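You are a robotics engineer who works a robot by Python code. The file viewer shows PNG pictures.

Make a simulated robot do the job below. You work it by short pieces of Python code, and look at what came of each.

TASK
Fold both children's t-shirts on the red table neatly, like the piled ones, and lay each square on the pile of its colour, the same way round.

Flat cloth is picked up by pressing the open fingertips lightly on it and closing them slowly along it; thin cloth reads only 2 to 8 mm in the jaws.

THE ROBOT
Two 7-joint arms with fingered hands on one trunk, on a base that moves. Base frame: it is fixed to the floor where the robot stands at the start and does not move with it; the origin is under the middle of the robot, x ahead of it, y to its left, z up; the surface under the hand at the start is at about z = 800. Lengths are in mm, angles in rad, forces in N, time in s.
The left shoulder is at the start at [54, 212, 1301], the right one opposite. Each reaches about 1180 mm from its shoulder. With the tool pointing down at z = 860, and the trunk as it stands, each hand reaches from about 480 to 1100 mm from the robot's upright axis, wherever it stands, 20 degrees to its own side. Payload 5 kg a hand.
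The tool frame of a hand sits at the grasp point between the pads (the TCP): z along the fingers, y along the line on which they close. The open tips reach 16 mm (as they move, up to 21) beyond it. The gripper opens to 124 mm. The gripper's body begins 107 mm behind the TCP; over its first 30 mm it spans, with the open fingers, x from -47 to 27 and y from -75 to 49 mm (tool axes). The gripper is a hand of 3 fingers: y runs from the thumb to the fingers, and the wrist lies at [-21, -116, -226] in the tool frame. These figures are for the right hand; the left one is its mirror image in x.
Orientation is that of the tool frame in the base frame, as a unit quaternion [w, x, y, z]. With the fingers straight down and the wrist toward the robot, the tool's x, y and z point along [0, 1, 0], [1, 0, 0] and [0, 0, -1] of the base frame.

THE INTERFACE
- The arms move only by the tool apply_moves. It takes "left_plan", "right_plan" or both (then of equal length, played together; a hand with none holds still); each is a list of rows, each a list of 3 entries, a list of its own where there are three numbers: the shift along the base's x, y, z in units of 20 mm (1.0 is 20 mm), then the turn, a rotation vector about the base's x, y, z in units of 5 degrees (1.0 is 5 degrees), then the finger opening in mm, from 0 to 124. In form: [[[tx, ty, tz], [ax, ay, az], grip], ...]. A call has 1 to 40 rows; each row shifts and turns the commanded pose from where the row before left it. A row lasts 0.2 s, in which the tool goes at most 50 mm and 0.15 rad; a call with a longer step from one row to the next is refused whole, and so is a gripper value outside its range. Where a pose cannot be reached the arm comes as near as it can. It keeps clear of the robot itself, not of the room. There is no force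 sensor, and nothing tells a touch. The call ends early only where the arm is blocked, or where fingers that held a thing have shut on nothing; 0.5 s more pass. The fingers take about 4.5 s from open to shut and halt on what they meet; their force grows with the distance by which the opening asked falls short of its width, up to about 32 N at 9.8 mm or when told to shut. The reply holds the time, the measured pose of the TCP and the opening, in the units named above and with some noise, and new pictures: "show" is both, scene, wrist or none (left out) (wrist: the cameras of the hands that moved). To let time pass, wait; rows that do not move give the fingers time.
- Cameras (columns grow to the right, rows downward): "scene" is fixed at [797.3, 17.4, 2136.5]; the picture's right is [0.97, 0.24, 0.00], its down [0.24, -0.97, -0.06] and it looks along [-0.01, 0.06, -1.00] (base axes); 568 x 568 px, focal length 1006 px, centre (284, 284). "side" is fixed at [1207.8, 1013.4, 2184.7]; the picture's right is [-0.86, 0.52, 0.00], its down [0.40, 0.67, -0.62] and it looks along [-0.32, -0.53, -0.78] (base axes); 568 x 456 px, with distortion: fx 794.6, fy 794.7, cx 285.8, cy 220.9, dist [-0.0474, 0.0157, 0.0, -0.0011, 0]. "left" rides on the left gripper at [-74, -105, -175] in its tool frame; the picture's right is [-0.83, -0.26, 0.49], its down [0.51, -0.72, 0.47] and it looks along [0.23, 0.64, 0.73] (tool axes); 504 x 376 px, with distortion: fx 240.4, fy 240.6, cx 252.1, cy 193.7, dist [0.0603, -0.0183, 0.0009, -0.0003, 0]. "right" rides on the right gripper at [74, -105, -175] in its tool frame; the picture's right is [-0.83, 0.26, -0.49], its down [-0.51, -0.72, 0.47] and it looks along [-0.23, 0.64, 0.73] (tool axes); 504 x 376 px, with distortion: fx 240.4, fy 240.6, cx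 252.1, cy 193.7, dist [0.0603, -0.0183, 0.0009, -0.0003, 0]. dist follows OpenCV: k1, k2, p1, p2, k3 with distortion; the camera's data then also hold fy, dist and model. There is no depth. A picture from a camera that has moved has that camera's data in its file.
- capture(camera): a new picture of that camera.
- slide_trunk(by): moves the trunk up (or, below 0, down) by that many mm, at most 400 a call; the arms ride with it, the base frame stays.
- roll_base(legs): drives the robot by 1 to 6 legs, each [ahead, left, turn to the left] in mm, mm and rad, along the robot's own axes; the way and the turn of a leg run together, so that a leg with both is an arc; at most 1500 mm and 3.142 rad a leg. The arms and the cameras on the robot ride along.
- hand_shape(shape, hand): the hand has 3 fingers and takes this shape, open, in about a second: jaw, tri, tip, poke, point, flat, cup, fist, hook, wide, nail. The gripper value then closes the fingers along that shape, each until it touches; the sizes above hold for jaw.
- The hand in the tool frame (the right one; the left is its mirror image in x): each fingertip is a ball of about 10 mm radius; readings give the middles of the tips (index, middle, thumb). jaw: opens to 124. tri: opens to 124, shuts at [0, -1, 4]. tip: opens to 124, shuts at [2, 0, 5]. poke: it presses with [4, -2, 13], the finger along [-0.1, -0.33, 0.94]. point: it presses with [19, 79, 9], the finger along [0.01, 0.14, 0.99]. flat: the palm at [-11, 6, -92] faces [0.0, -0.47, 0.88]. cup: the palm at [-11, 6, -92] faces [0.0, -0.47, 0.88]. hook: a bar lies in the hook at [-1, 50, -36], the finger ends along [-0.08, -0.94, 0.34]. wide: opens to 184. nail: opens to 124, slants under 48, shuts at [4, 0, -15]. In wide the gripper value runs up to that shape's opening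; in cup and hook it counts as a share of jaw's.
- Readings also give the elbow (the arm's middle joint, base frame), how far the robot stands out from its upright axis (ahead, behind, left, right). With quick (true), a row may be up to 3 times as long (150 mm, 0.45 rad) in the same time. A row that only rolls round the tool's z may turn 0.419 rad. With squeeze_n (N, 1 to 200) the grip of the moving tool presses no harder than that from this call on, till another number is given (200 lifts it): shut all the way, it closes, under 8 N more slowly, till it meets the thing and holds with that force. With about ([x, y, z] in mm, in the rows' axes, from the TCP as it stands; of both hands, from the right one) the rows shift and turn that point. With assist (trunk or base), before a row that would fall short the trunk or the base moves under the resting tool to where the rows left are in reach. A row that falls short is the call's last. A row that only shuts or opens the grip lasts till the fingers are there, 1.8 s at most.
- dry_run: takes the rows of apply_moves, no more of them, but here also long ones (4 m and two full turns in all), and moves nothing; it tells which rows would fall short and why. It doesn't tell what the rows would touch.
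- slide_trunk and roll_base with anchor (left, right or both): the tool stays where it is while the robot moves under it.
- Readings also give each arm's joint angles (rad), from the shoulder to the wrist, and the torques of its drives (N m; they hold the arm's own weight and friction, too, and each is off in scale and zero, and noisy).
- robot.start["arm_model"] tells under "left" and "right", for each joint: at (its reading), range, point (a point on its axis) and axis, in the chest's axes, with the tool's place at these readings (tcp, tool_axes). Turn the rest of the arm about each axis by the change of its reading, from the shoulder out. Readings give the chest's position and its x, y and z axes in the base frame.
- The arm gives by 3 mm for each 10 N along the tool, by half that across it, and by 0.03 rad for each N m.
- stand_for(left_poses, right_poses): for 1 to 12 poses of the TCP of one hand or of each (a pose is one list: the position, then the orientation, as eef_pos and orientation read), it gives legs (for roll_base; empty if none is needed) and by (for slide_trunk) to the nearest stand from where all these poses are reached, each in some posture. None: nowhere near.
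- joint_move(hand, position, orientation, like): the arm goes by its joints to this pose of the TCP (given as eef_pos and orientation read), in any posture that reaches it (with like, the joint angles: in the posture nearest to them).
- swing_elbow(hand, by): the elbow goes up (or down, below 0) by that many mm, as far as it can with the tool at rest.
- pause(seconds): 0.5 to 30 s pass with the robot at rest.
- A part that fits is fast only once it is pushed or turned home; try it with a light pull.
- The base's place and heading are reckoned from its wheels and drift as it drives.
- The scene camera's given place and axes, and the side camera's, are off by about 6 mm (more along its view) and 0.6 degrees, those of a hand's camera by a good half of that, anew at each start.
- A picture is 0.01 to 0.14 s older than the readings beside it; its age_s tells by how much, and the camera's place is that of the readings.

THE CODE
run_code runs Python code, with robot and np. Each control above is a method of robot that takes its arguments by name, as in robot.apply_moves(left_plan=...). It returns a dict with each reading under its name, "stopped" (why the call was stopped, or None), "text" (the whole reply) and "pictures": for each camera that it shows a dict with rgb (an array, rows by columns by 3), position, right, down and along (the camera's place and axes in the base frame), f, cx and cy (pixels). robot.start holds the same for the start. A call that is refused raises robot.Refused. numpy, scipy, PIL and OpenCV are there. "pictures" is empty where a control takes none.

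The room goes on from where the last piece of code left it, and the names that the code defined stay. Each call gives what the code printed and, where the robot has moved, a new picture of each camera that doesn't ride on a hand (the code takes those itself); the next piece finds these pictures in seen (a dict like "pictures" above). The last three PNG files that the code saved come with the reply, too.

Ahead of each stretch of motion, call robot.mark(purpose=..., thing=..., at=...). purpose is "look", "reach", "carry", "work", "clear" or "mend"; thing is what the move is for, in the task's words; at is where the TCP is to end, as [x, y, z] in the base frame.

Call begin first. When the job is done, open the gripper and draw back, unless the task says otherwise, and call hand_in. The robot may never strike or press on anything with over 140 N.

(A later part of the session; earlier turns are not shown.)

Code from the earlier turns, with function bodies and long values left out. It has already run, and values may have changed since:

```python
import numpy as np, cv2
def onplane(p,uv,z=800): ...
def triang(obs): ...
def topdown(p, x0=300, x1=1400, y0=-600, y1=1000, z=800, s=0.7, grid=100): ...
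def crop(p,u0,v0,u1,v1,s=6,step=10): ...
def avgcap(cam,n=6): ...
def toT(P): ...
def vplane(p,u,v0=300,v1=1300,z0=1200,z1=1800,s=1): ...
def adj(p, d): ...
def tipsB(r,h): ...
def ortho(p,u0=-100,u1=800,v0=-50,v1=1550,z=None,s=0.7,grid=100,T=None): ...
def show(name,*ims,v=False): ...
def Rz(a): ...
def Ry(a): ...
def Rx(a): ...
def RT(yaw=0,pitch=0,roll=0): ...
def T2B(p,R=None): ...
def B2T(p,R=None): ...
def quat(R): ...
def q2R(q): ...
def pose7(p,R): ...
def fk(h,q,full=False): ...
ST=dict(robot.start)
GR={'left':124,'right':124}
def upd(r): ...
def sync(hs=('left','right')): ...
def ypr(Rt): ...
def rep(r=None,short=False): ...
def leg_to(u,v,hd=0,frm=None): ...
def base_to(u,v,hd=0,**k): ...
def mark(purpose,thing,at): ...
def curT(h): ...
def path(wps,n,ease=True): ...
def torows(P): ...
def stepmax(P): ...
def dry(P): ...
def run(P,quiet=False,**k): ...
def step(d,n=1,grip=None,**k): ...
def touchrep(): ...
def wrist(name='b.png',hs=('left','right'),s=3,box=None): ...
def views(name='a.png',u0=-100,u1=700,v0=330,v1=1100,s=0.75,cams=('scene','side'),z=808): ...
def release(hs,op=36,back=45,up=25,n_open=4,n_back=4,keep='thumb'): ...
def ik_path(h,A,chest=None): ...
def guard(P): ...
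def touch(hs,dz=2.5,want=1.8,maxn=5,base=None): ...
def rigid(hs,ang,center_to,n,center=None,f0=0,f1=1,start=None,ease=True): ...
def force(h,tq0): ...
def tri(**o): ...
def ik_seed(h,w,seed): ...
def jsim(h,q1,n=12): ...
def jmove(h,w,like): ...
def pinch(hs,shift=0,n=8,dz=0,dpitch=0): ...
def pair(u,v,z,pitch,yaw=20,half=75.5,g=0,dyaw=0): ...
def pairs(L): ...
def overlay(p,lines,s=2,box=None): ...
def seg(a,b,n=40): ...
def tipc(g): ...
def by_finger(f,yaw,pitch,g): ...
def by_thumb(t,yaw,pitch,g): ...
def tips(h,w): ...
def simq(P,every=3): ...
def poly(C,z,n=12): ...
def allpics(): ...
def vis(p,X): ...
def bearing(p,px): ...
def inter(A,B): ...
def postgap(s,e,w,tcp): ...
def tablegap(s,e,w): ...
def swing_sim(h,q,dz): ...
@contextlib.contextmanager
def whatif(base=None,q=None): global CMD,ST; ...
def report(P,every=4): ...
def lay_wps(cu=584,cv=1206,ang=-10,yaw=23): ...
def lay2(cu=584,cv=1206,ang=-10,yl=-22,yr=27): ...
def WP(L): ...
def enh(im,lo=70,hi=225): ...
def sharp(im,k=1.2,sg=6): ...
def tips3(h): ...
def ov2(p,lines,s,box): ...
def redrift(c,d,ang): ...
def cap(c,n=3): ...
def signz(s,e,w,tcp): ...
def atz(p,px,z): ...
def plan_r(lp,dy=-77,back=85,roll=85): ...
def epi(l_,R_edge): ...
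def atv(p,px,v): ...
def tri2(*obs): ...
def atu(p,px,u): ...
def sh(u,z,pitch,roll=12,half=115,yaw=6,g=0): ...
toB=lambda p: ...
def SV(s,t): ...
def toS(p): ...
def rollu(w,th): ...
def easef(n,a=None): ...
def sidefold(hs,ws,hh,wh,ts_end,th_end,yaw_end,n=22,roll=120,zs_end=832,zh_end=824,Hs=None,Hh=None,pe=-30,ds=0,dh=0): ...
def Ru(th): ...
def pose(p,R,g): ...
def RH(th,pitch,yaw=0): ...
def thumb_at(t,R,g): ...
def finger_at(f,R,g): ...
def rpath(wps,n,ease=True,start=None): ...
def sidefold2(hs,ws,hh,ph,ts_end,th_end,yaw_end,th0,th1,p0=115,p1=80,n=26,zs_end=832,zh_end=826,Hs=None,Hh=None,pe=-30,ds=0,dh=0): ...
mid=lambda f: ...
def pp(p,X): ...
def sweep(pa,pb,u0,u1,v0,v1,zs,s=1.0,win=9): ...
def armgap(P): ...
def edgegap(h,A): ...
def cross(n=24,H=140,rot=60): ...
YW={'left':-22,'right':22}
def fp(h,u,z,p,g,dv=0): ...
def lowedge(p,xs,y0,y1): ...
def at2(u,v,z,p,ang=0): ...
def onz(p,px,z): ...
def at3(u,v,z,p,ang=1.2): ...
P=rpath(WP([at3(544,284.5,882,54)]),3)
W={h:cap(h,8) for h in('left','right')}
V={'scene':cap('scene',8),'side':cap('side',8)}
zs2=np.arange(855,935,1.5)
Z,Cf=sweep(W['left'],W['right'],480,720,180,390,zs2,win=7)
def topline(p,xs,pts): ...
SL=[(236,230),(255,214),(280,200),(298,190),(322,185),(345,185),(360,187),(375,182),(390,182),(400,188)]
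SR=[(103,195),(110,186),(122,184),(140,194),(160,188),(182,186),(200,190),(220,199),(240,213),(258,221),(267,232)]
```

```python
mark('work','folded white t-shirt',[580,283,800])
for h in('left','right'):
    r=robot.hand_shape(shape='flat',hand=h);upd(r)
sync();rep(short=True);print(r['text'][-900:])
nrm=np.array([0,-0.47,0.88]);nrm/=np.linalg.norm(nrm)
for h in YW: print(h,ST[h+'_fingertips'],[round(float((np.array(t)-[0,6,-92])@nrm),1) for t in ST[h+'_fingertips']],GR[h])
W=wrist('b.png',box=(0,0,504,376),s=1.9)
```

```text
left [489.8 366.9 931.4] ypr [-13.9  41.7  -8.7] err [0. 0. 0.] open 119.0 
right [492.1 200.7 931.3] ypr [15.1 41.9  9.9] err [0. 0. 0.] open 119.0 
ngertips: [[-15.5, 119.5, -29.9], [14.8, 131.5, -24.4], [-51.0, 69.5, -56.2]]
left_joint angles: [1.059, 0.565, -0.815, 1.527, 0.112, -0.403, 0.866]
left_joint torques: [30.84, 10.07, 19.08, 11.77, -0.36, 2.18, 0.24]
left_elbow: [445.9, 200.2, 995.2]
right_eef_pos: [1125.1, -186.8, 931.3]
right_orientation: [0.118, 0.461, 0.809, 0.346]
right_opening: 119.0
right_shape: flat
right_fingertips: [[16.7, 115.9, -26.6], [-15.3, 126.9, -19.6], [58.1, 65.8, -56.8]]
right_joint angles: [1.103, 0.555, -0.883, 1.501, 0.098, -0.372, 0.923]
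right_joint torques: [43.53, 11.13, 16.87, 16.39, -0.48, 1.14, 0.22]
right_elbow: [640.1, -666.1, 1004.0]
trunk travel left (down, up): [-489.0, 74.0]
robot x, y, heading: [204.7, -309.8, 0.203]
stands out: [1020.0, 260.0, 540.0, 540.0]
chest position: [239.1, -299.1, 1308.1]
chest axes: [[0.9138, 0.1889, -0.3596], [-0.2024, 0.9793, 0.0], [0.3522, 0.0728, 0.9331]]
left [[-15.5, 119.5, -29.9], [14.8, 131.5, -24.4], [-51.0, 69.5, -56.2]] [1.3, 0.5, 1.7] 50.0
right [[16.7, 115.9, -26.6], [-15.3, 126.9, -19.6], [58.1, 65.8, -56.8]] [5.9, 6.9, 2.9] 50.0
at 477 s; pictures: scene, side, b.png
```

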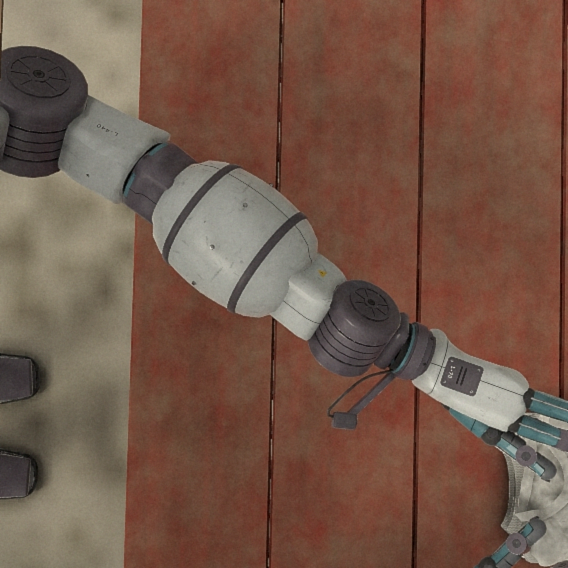

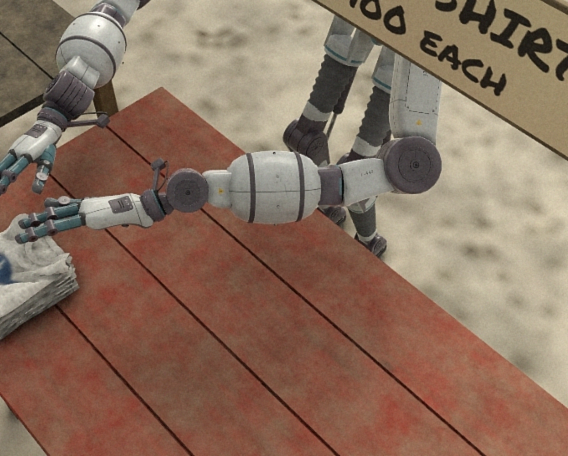

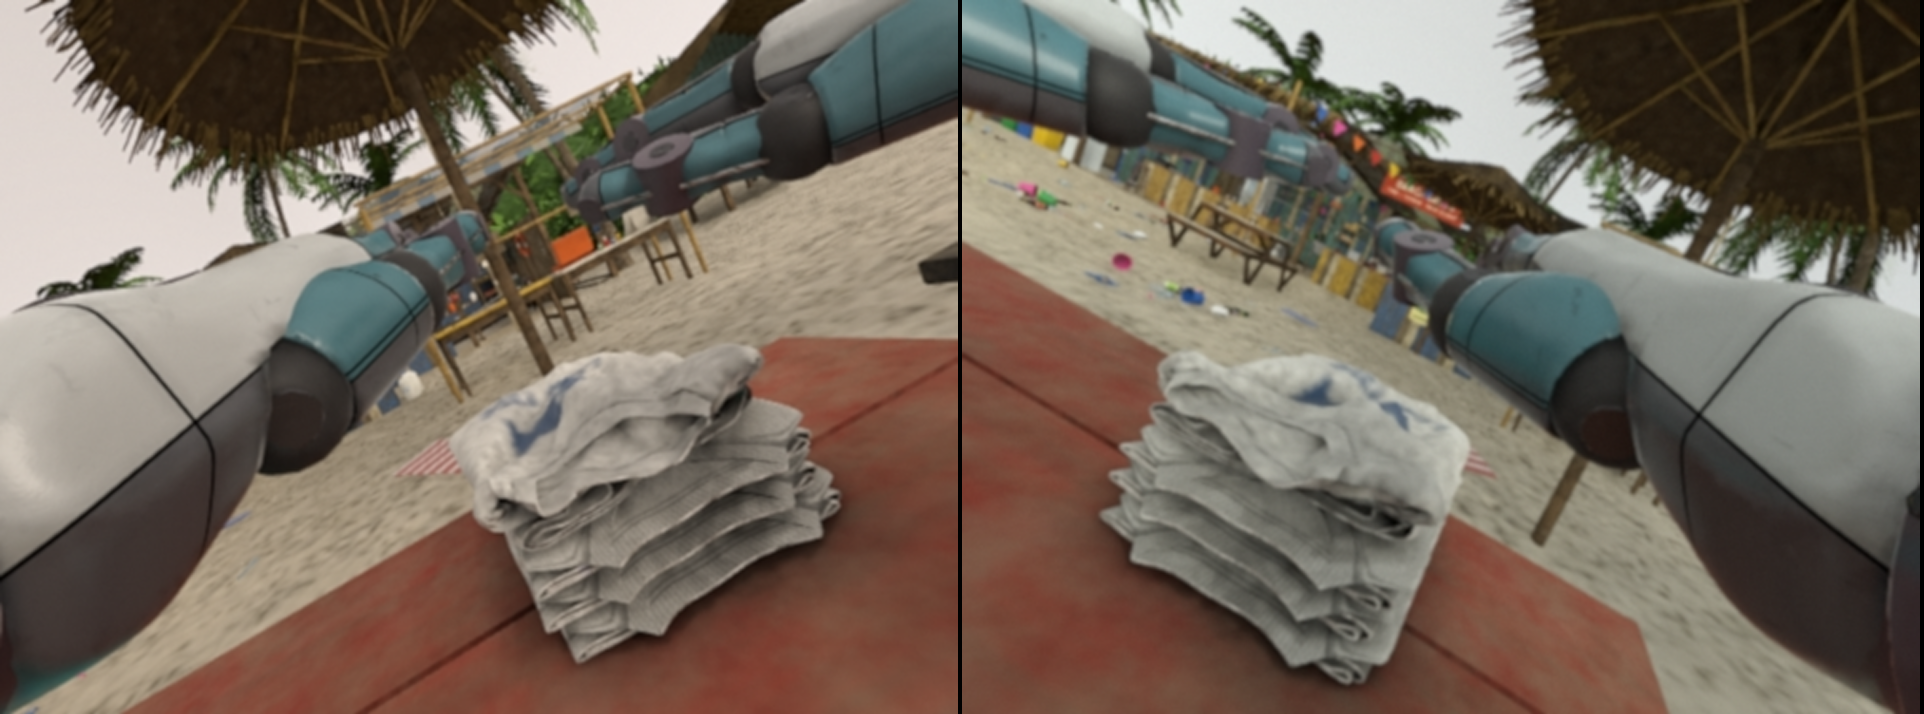

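```python
for h in YW: GR[h]=124.
def flat(h,u,dv,z,p=23,yw=22):
    sg=1 if h=='left' else -1;R=RT(-sg*yw,p,0);m=np.mean(ST[h+'_fingertips'][:2],0)
    return pose(np.array([u,282+sg*dv,z])-R@m,R,124)
def ftips(h,w): return np.round([w[:3]+RT(*w[3:6])@np.array(t) for t in ST[h+'_fingertips']])
P=rpath({h:[flat(h,672,52,965,27,21),flat(h,690,49,920),flat(h,690,49,886)] for h in YW},14)
print(stepmax(P),armgap(P).min(),[ftips(h,P[h][-1]) for h in P],min(np.linalg.norm(ftips('left',a)[2]-ftips('right',b)[2]) for a,b in zip(P['left'],P['right'])));report(P,0)
mark('work','folded white t-shirt',P['left'][-1][:3])
if guard(P) and dry(P):
    run(P,quiet=True);touchrep()
    W=wrist('b.png',box=(0,0,504,376),s=1.9)
```

```text
(np.float64(17.030530698915275), np.float64(0.04473731943863657)) 162.0 [array([[678., 319., 886.],
       [702., 343., 886.],
       [613., 308., 891.]]), array([[678., 245., 887.],
       [702., 221., 885.],
       [609., 262., 895.]])] 46.34652090502587
left post gap 726 table gap 117 sign top 1228 ikerr 0 min q4 0.87
right post gap 1381 table gap 122 sign top -1 ikerr 0 min q4 0.87
 guard left top under sign 1228 elbow end [  35.  633. 1111.] min elbow z 999 ik err 0
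 guard right top under sign -1 elbow end [  42.  -79. 1118.] min elbow z 1008 ik err 0
step [17.031  0.045]
every row is in reach
l cmd z 812.0 err [ 0.3 -0.3  0.1] op 119.0 tips [[-15.4, 118.7, -31.6], [14.8, 131.5, -24.4], [-51.0, 69.5, -56.2]] tq [38.3  3.4 16.8  4.7 -0.   2.1  0.2]
r cmd z 817.3 err [-0.1 -0.2  0.1] op 119.0 tips [[15.6, 118.4, -30.0], [-15.0, 130.8, -24.0], [51.4, 69.2, -58.1]] tq [53.3  5.  15.6  6.8 -0.3  1.1  0. ]
at 480 s; pictures: scene, side, b.png
```

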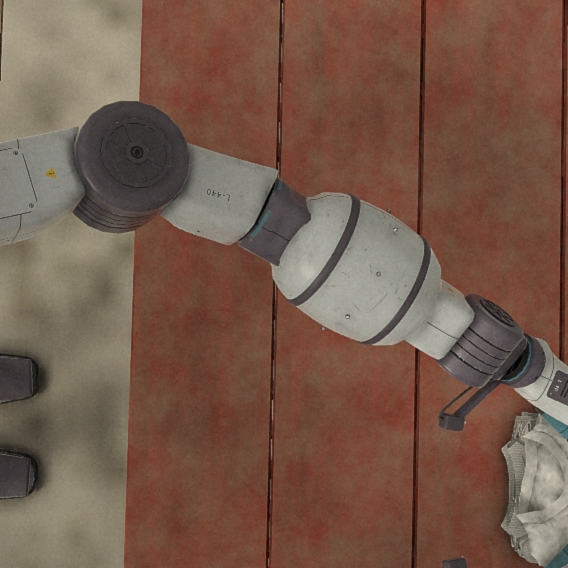

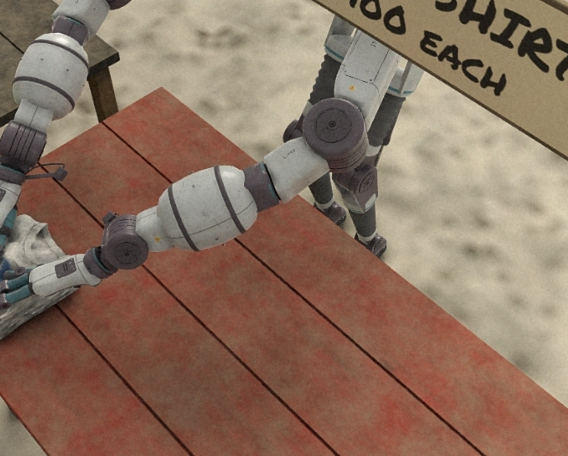

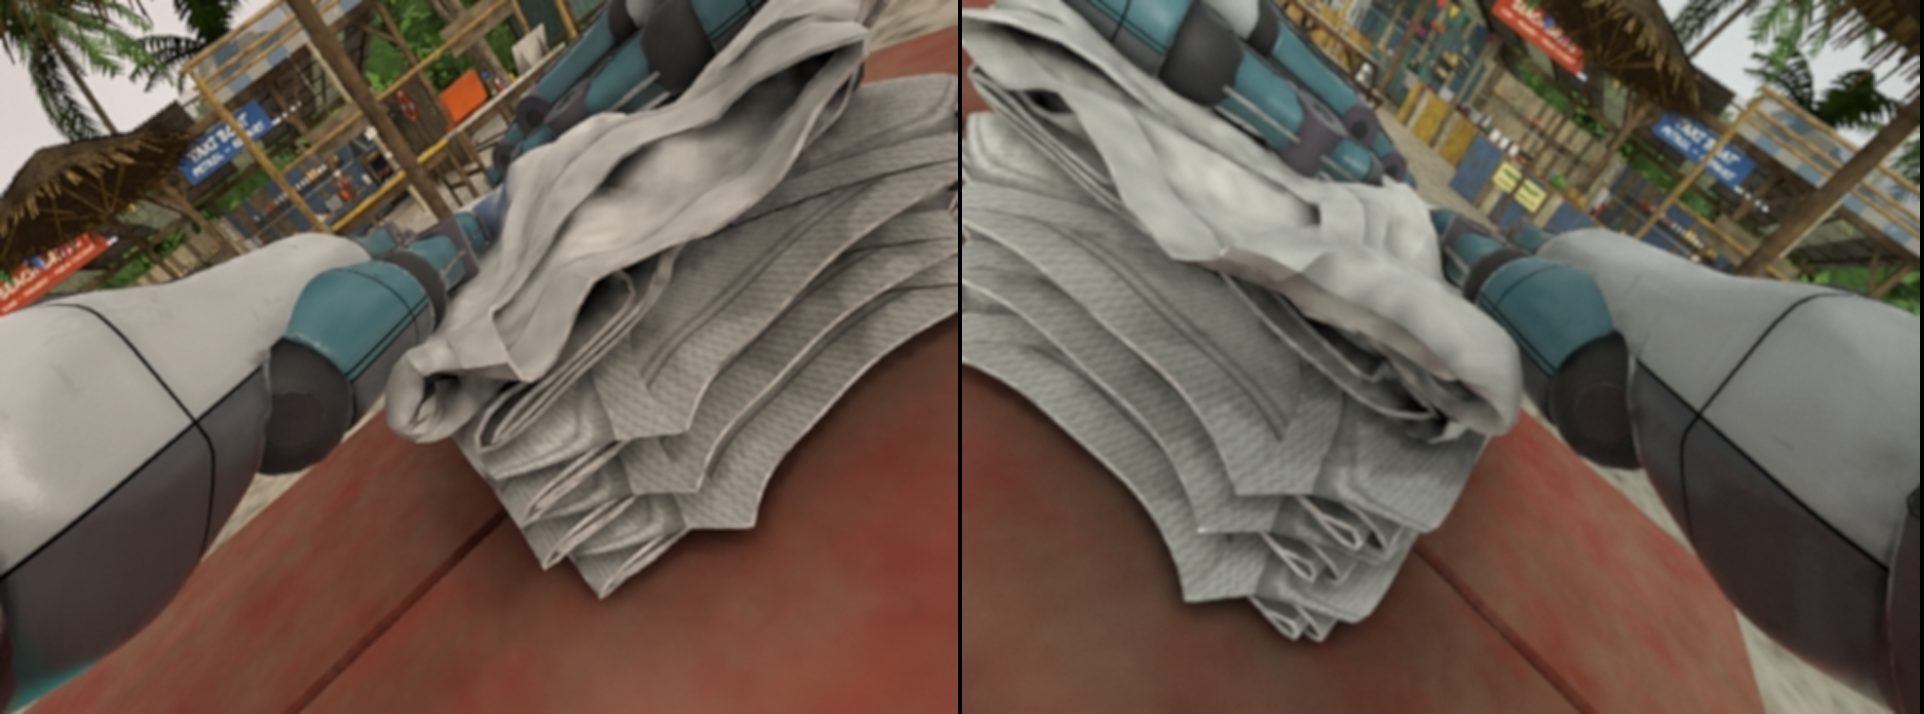

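```python
step({'left':(0,0,-11),'right':(0,0,-15)},n=5);touchrep();print(np.round(tips3('left'),1),np.round(tips3('right'),1))
```

```text
l cmd z 801.0 err [0.  0.5 4. ] op 0.0 tips [[-17.1, 119.1, -31.5], [13.9, 132.3, -24.7], [-50.6, 68.7, -58.3]] tq [33.4  4.8 12.7  3.4  0.1  0.2  0.1]
r cmd z 802.3 err [-0.2  0.8  4.2] op 0.0 tips [[15.8, 118.7, -30.5], [-15.0, 130.8, -24.0], [51.3, 69.9, -57.6]] tq [46.2  4.4 11.4  4.8 -0.4 -0.1 -0. ]
[[675.6 320.  882.5]
 [700.9 343.2 881.6]
 [610.3 310.1 886.6]] [[678.4 245.3 882.1]
 [702.7 221.9 880.9]
 [613.6 257.2 887.6]]
at 482 s; pictures: scene, side
```

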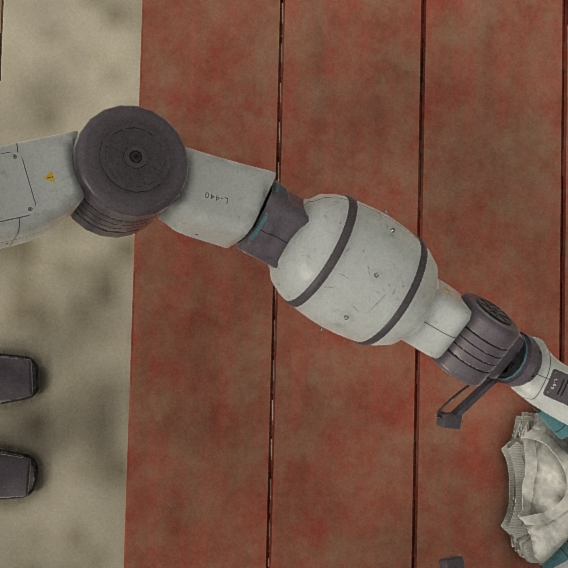

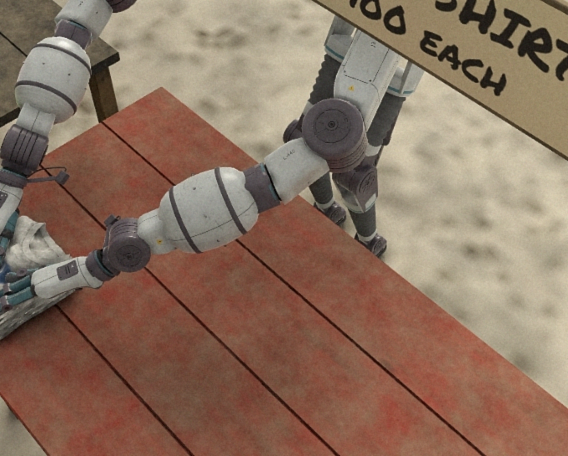

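```python
wp={}
for h,e in(('left',[470,372,931,-14,41.7,-8.7,124]),('right',[472,196,931,15,41.9,9.9,124])):
    c=curT(h);a=c.copy();a[2]+=32;b=c.copy();b[2]+=70;b[0]-=22;b[4]+=3;wp[h]=[a,b,e]
P=rpath(wp,14);print(stepmax(P),armgap(P).min());report(P,0)
mark('clear','folded white t-shirt',wp['left'][-1][:3])
if guard(P) and dry(P):
    run(P)
    W=wrist('b.png',box=(0,0,504,376),s=1.9);V=views('a.png',400,760,120,450,s=2.4,z=880)
    W={h:cap(h,8) for h in('left','right')}
    show('c.png',crop(enh(sharp(W['left']['rgb'],0.6),20,240),215,155,440,345,s=4.2,step=10),crop(enh(sharp(W['right']['rgb'],0.6),20,245),70,155,290,355,s=4.2,step=10))
```

```text
(np.float64(17.994708648814637), np.float64(0.04478662019236391)) 163.0
left post gap 714 table gap 110 sign top 1223 ikerr 0 min q4 0.85
right post gap 1376 table gap 111 sign top -1 ikerr 0 min q4 0.83
 guard left top under sign 1223 elbow end [-109.  730.  993.] min elbow z 993 ik err 0
 guard right top under sign -1 elbow end [ -95. -182. 1001.] min elbow z 1001 ik err 0
step [17.995  0.045]
every row is in reach
left [470.  372.6 931.5] ypr [-13.9  42.   -9. ] err [0.  0.6 0.5] open 0.0 elbow [-110.  729.  989.] q [ 1.02  0.59 -0.8   1.59  0.1  -0.41  0.88]
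right [472.2 196.2 931.5] ypr [15.4 41.9  9.9] err [0.2 0.2 0.5] open 119.0 elbow [ -95. -182.  999.] q [ 1.07  0.58 -0.87  1.57  0.09 -0.39  0.93]
base [-434.1  267.2] -0.1 chest [-398.  271. 1308.] t 485.4
at 485 s; pictures: scene, side, b.png, a.png, c.png
```

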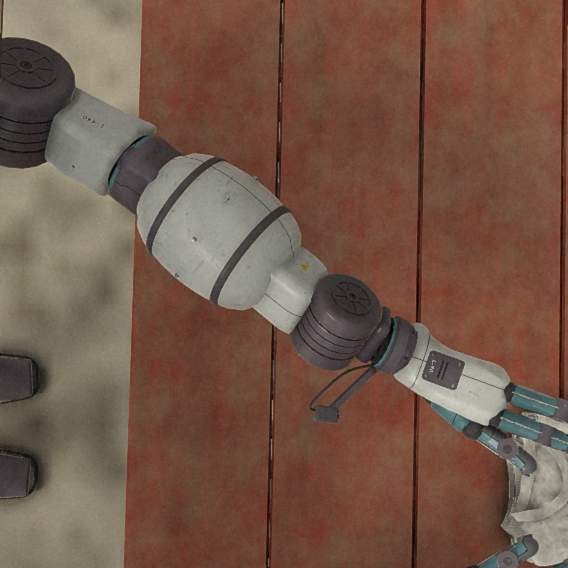

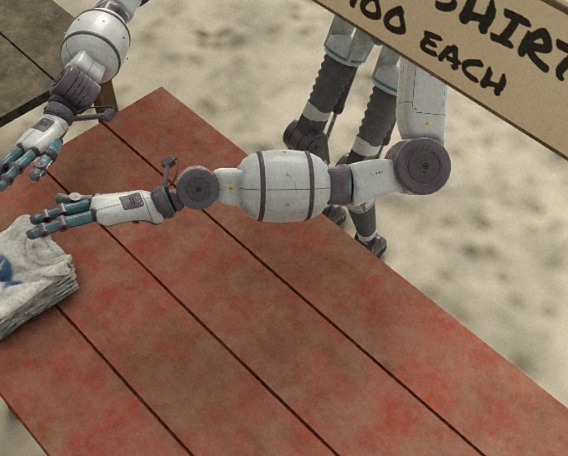

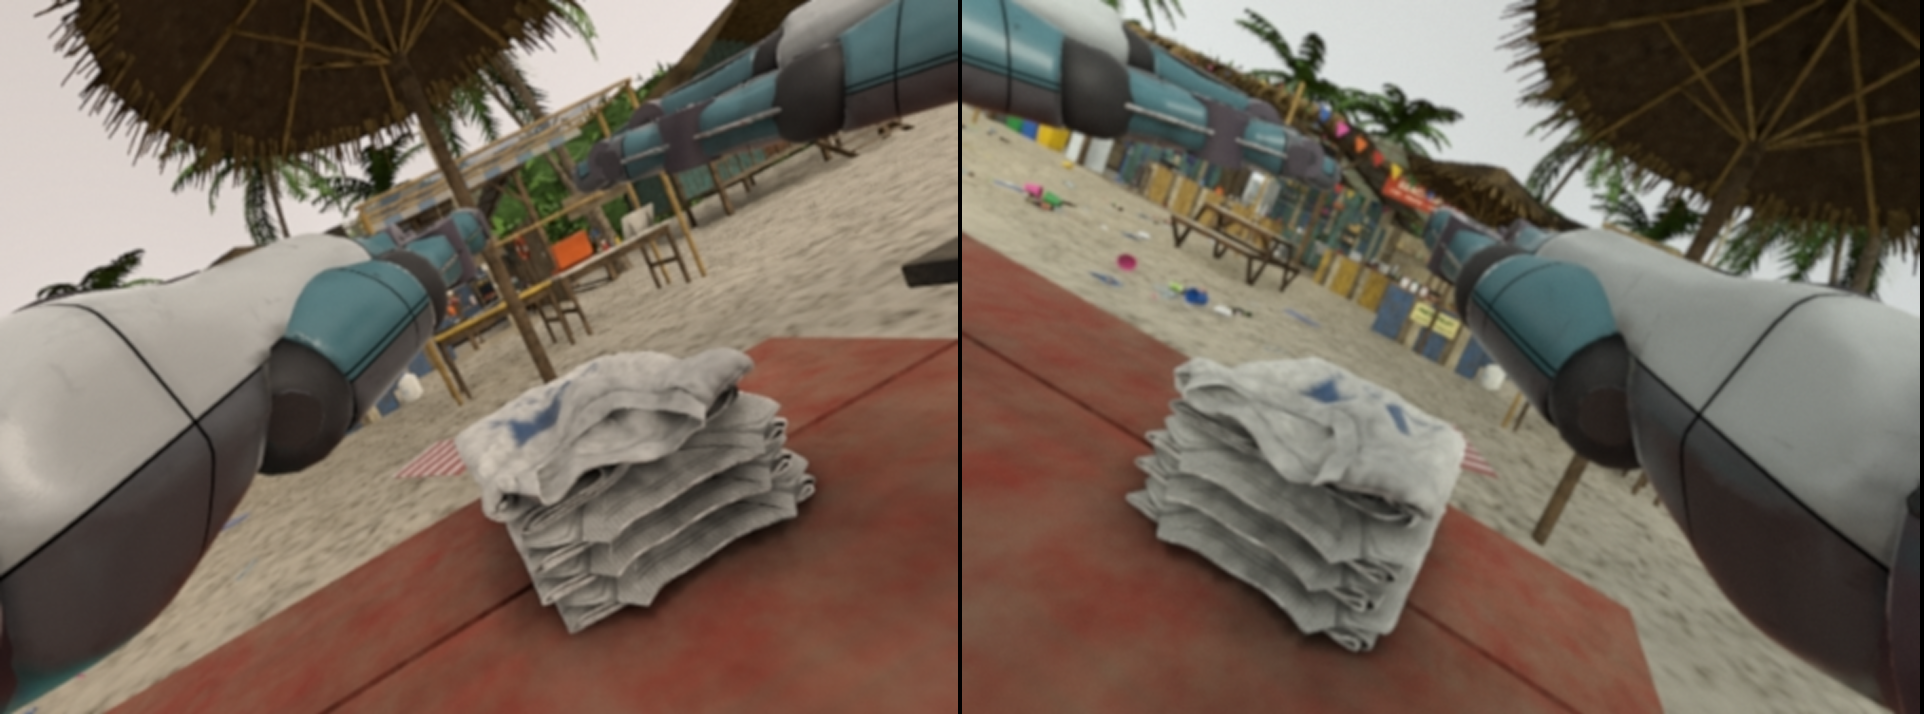

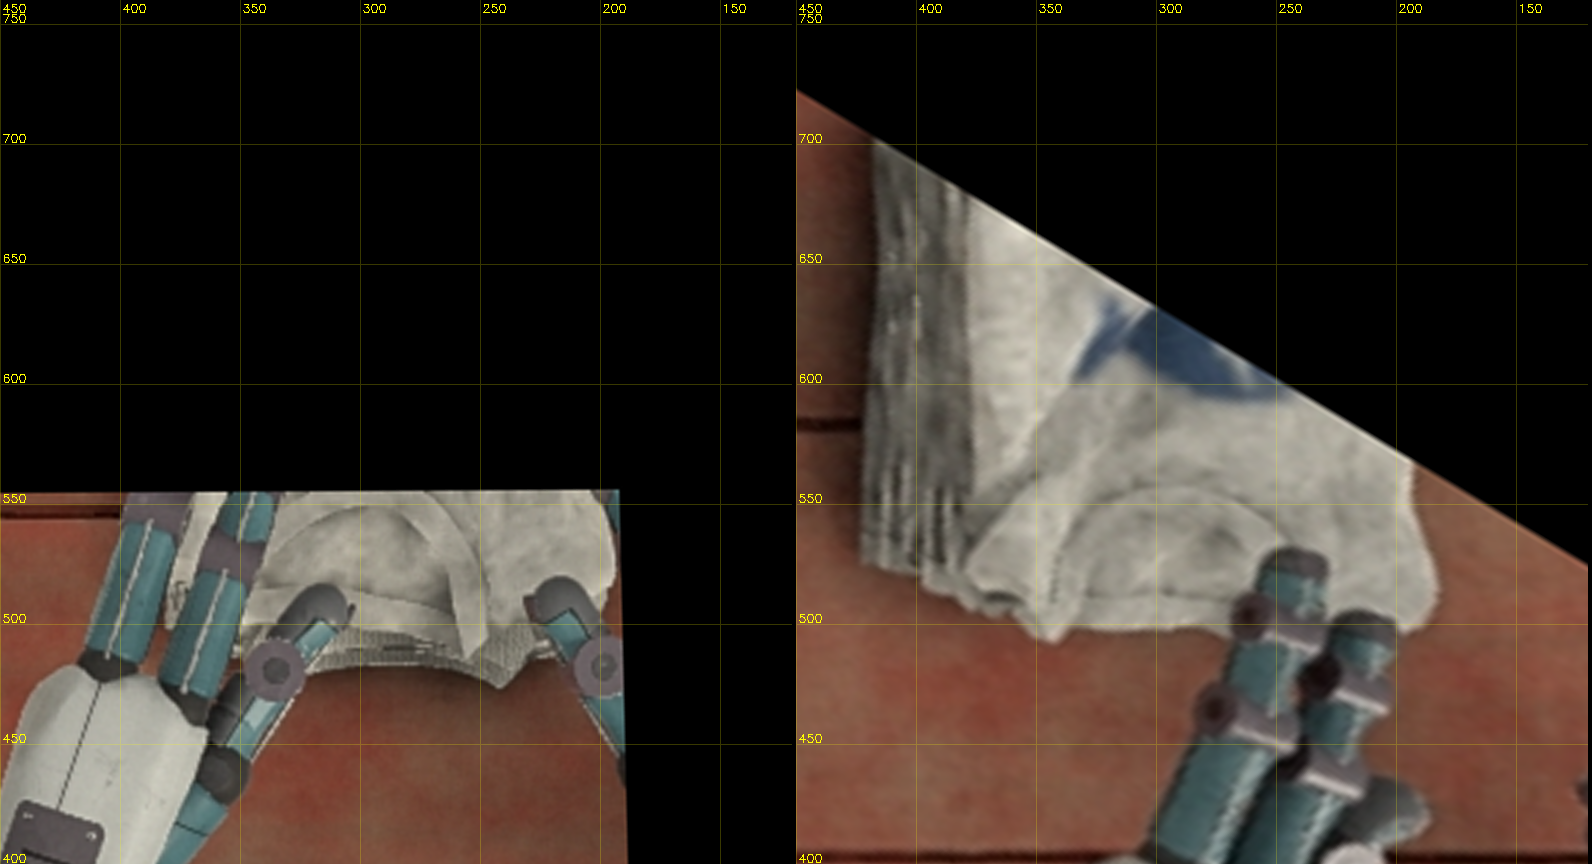

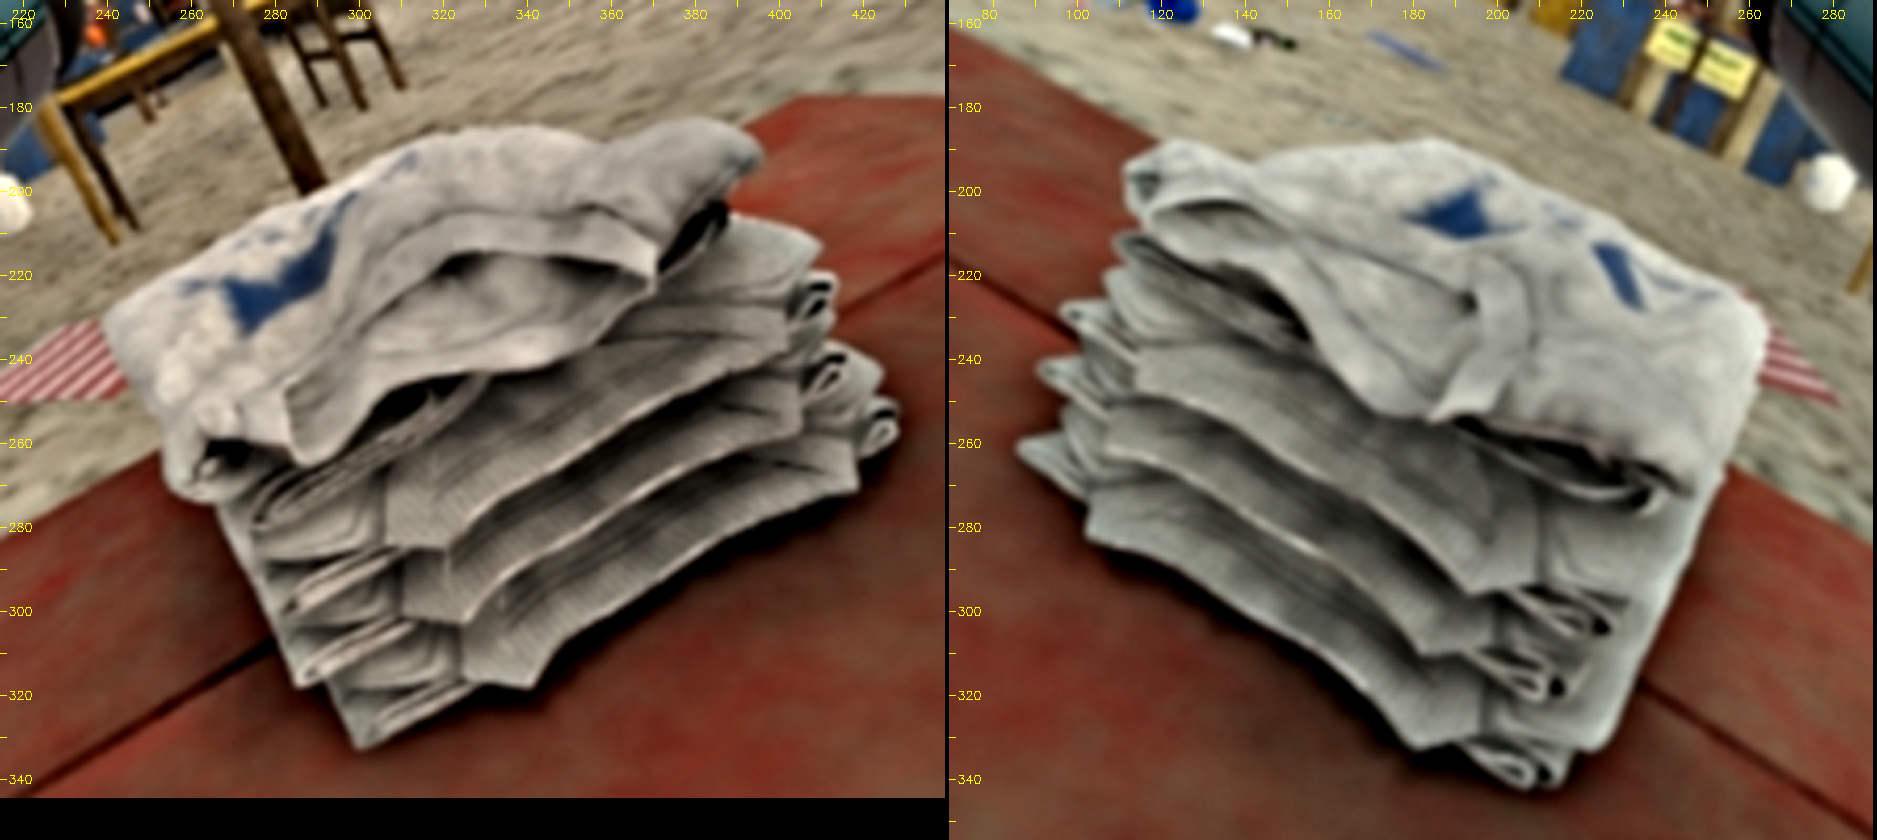

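```python
for n,a,b in [('tail near',(273,234),(178,206)),('tail far',(267,222),(196,199)),('nose',(299,201),(235,229)),('L',(313,191),(253,225)),('collar L',(286,264),(114,209)),('collar R',(370,224),(184,255)),('shoulder R',(396,192),(247,272))]:
    print(n,tri(left=a,right=b))
SL=[(239,229),(258,216),(280,204),(300,195),(322,185),(345,185),(358,189),(375,183),(388,184),(396,190)]
SR=[(111,195),(118,189),(126,188),(140,194),(160,190),(185,188),(200,194),(220,203),(240,213),(258,224),(264,232)]
print('     ',*['%3d'%v for v in range(370,189,-20)])
for u in range(700,579,-20):
    row=[]
    for v in range(370,189,-20):
        z=857
        while z<950:
            a=pp(W['left'],(u,v,z));b=pp(W['right'],(u,v,z))
            if a[1]<topline(0,a[0],SL) or b[1]<topline(0,b[0],SR): break
            z+=1
        row.append('%3d'%(z-857))
    print('%4d '%u,*row)
box=[[u,v,z] for z in(857,877) for u,v in [(u,v) for u in range(505,712,5) for v in(192,370)]+[(711,v) for v in range(192,370,5)]]
show('a.png',overlay(W['left'],[(box,(255,0,0))],s=4,box=(215,155,440,345)),overlay(W['right'],[(box,(255,0,0))],s=4,box=(70,155,290,355)))
```

```text
tail near (array([601.1, 332.2, 883.5]), array([2.5, 2.5]))
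tail far (array([642.5, 326.8, 893.6]), array([4., 4.]))
nose (array([679.9, 250.7, 879. ]), array([5.9, 5.9]))
L (array([670.4, 223.6, 894.5]), array([2.8, 2.8]))
collar L (array([492.4, 348.4, 885.3]), array([1.2, 1.2]))
collar R (array([485.5, 253.7, 882.5]), array([1.9, 1.9]))
shoulder R (array([516.7, 191.2, 885.4]), array([2.3, 2.3]))
      370 350 330 310 290 270 250 230 210 190
 700   31  33  35  35  35  35  33  32  31  29
 680   36  38  40  40  40  39  38  37  35  30
 660   39  43  45  45  45  44  42  41  40  31
 640   38  48  49  50  49  48  47  46  41  31
 620   38  50  54  54  54  53  51  50  42  32
 600   37  50  59  59  58  57  56  53  43  28
 580   35  49  61  64  63  61  60  54  43  29
at 485 s; pictures: a.png
```

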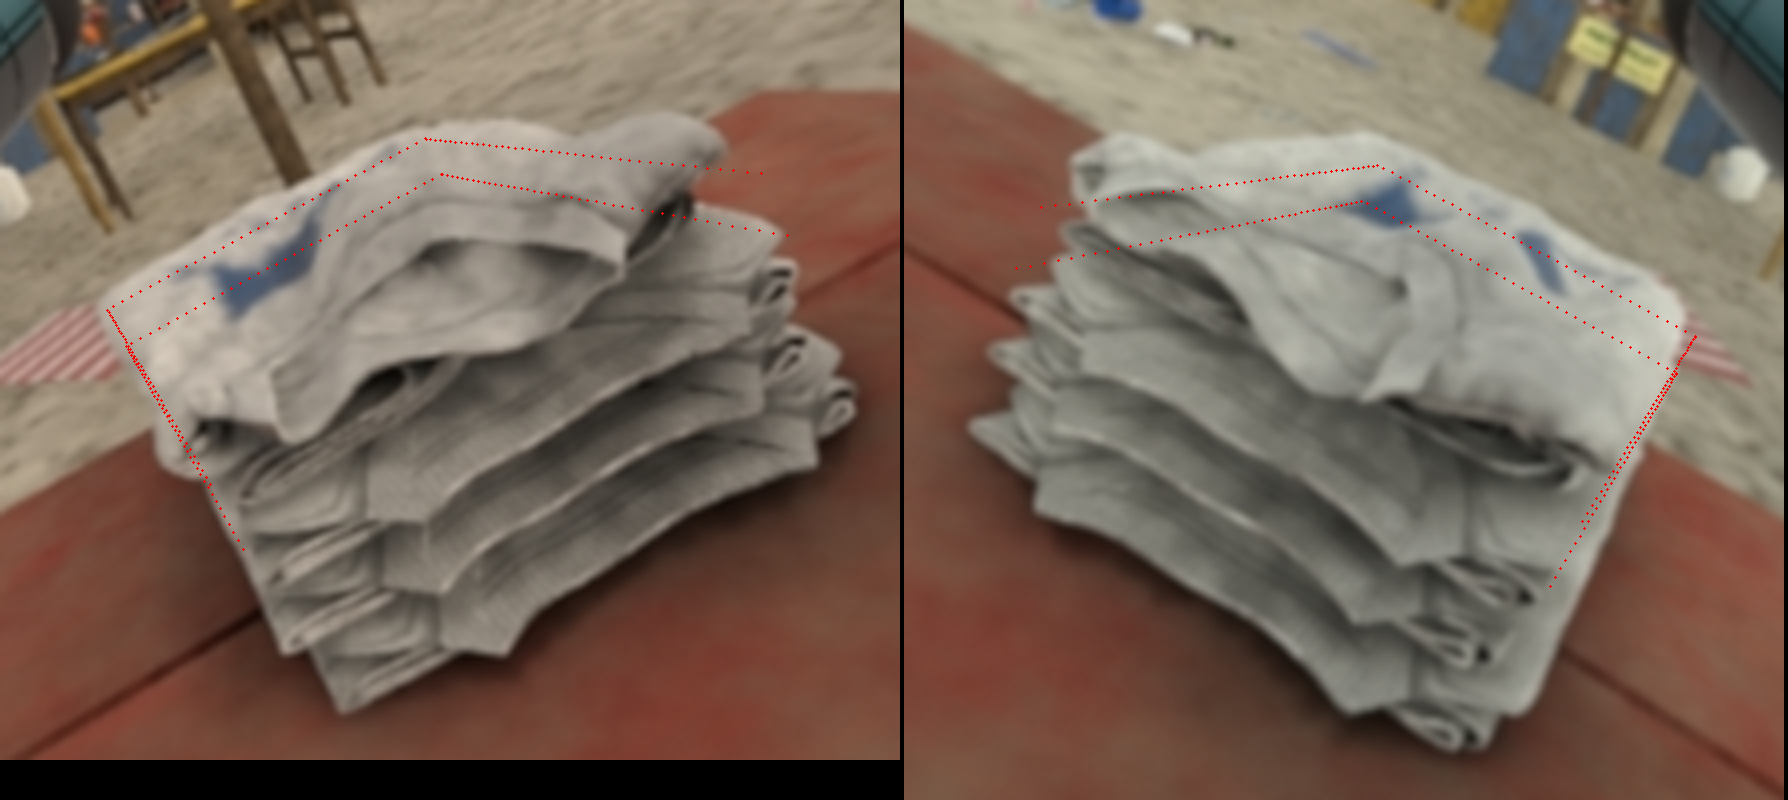

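```python
wp={'left':[[360,440,945,0,39,-4,124],[215,520,950,14,35,0,124]],'right':[[360,160,945,13,39,5,124],[215,110,950,8,35,0,124]]}
P=rpath(wp,14);print(stepmax(P),armgap(P).min());report(P,0)
mark('clear','folded white t-shirt',wp['left'][-1][:3])
if guard(P) and dry(P):
    run(P)
    W=wrist('b.png',box=(0,0,504,376),s=1.9);V=views('a.png',400,760,120,450,s=2.4,z=880)
```

```text
(np.float64(25.74843097177284), np.float64(0.06080471737140171)) 180.0
left post gap 688 table gap 104 sign top 1145 ikerr 0 min q4 1.60
right post gap 1372 table gap 114 sign top -1 ikerr 0 min q4 1.58
 guard left top under sign 1145 elbow end [-304.  790.  940.] min elbow z 939 ik err 0
 guard right top under sign -1 elbow end [-266. -292.  995.] min elbow z 984 ik err 0
step [25.748  0.061]
every row is in reach
left [215.3 520.  950.1] ypr [14.2 35.3 -0.3] err [ 0.3 -0.   0.1] open 0.0 elbow [-304.  792.  942.] q [ 0.49  0.74 -0.49  2.31 -0.34 -1.26  1.08]
right [214.8 110.2 949.5] ypr [ 8.3 34.9  0. ] err [-0.2  0.2 -0.5] open 119.0 elbow [-263. -297. 1001.] q [ 0.66  0.89 -0.71  2.3  -0.16 -0.99  1.09]
base [-434.   267.2] -0.1 chest [-398.  271. 1308.] t 488.7
at 489 s; pictures: scene, side, b.png, a.png
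```

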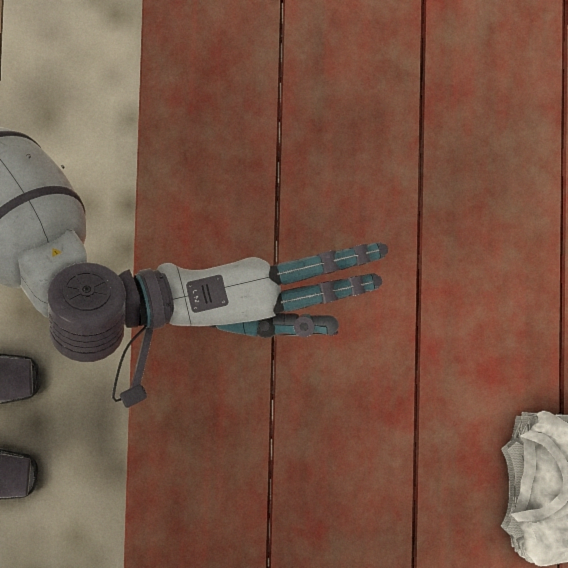

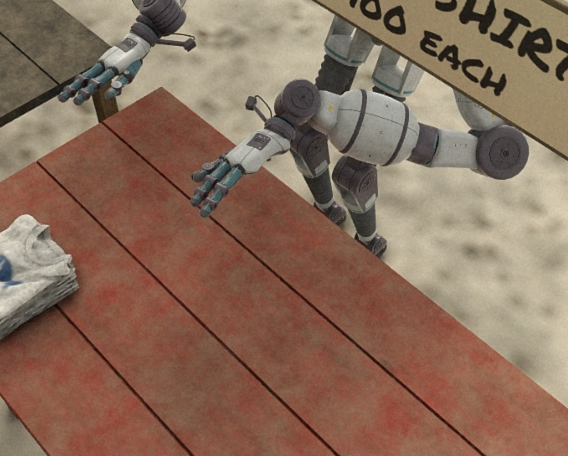

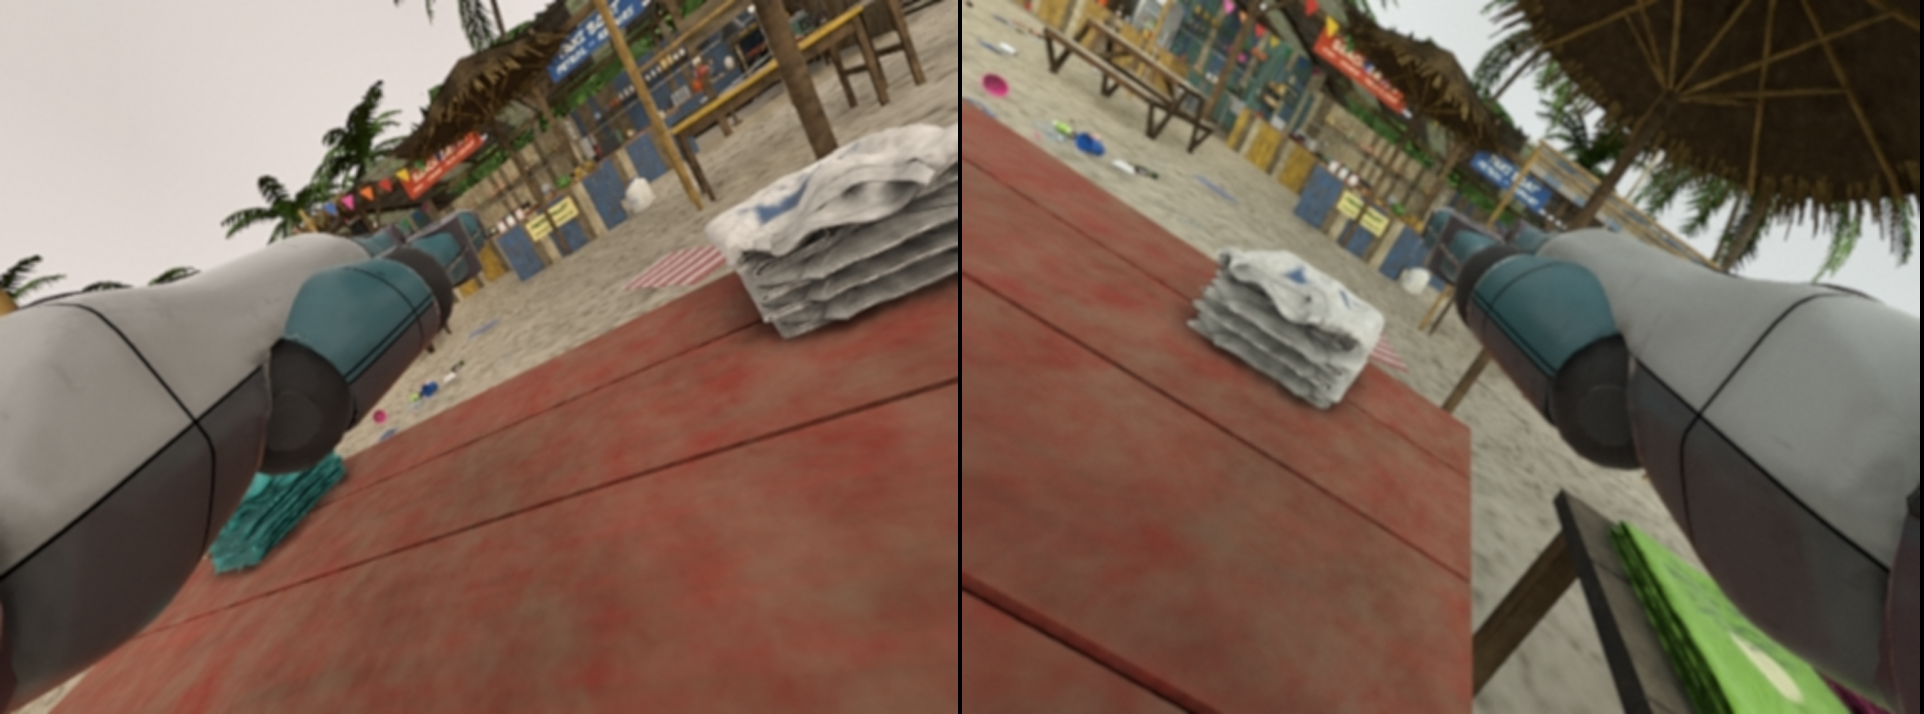

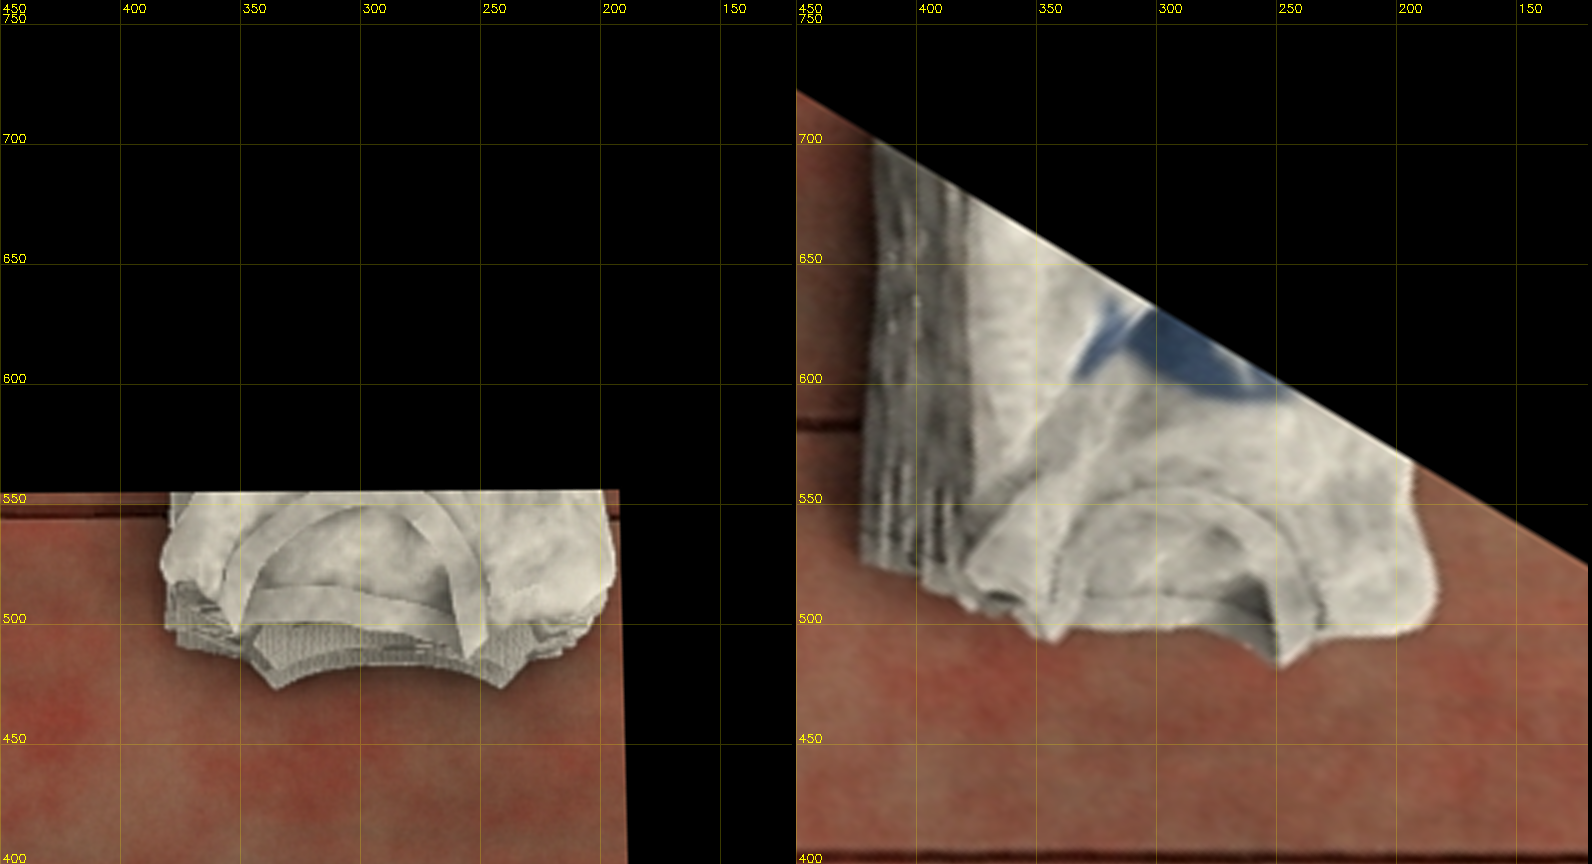

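```python
wp={'left':[[150,560,915,22,52,0,124]],'right':[[150,110,930,8,48,0,124]]}
P=rpath(wp,8);print(stepmax(P),armgap(P).min());report(P,0)
mark('clear','folded t-shirts',wp['left'][-1][:3])
if guard(P) and dry(P):
    run(P)
    W={h:cap(h,10) for h in('left','right')}
    c=pp(W['left'],(585,1206,860));print(c,B2T(W['left']['position']))
    x0,y0=int(c[0])-60,min(int(c[1])-50,276)
    show('b.png',crop(W['left'],0,0,504,376,s=1.7,step=0),crop(enh(W['left']['rgb'],0,170),x0,y0,x0+120,y0+100,s=8))
```

```text
(np.float64(13.99404635312228), np.float64(0.05461650888634932)) 248.0
left post gap 686 table gap 128 sign top 1142 ikerr 0 min q4 2.29
right post gap 1375 table gap 157 sign top -1 ikerr 0 min q4 2.31
 guard left top under sign 1142 elbow end [-413.  786.  931.] min elbow z 931 ik err 0
 guard right top under sign -1 elbow end [-364. -293.  975.] min elbow z 975 ik err 0
step [13.994  0.055]
every row is in reach
left [149.7 559.8 915.2] ypr [21.9 52.3 -0.2] err [-0.3 -0.2  0.2] open 0.0 elbow [-414.  789.  933.] q [ 0.19  0.73 -0.49  2.29 -0.98 -1.18  1.42]
right [150.  109.5 930.5] ypr [ 8.8 48.  -0.5] err [ 0.  -0.5  0.5] open 119.0 elbow [-364. -294.  976.] q [ 0.33  0.87 -0.63  2.35 -0.71 -0.82  1.33]
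base [-434.   267.2] -0.1 chest [-398.  271. 1308.] t 490.8
[201.55995816 262.41631672] [-11.68917309 416.62229743 936.7466118 ]
at 491 s; pictures: scene, side, b.png
```

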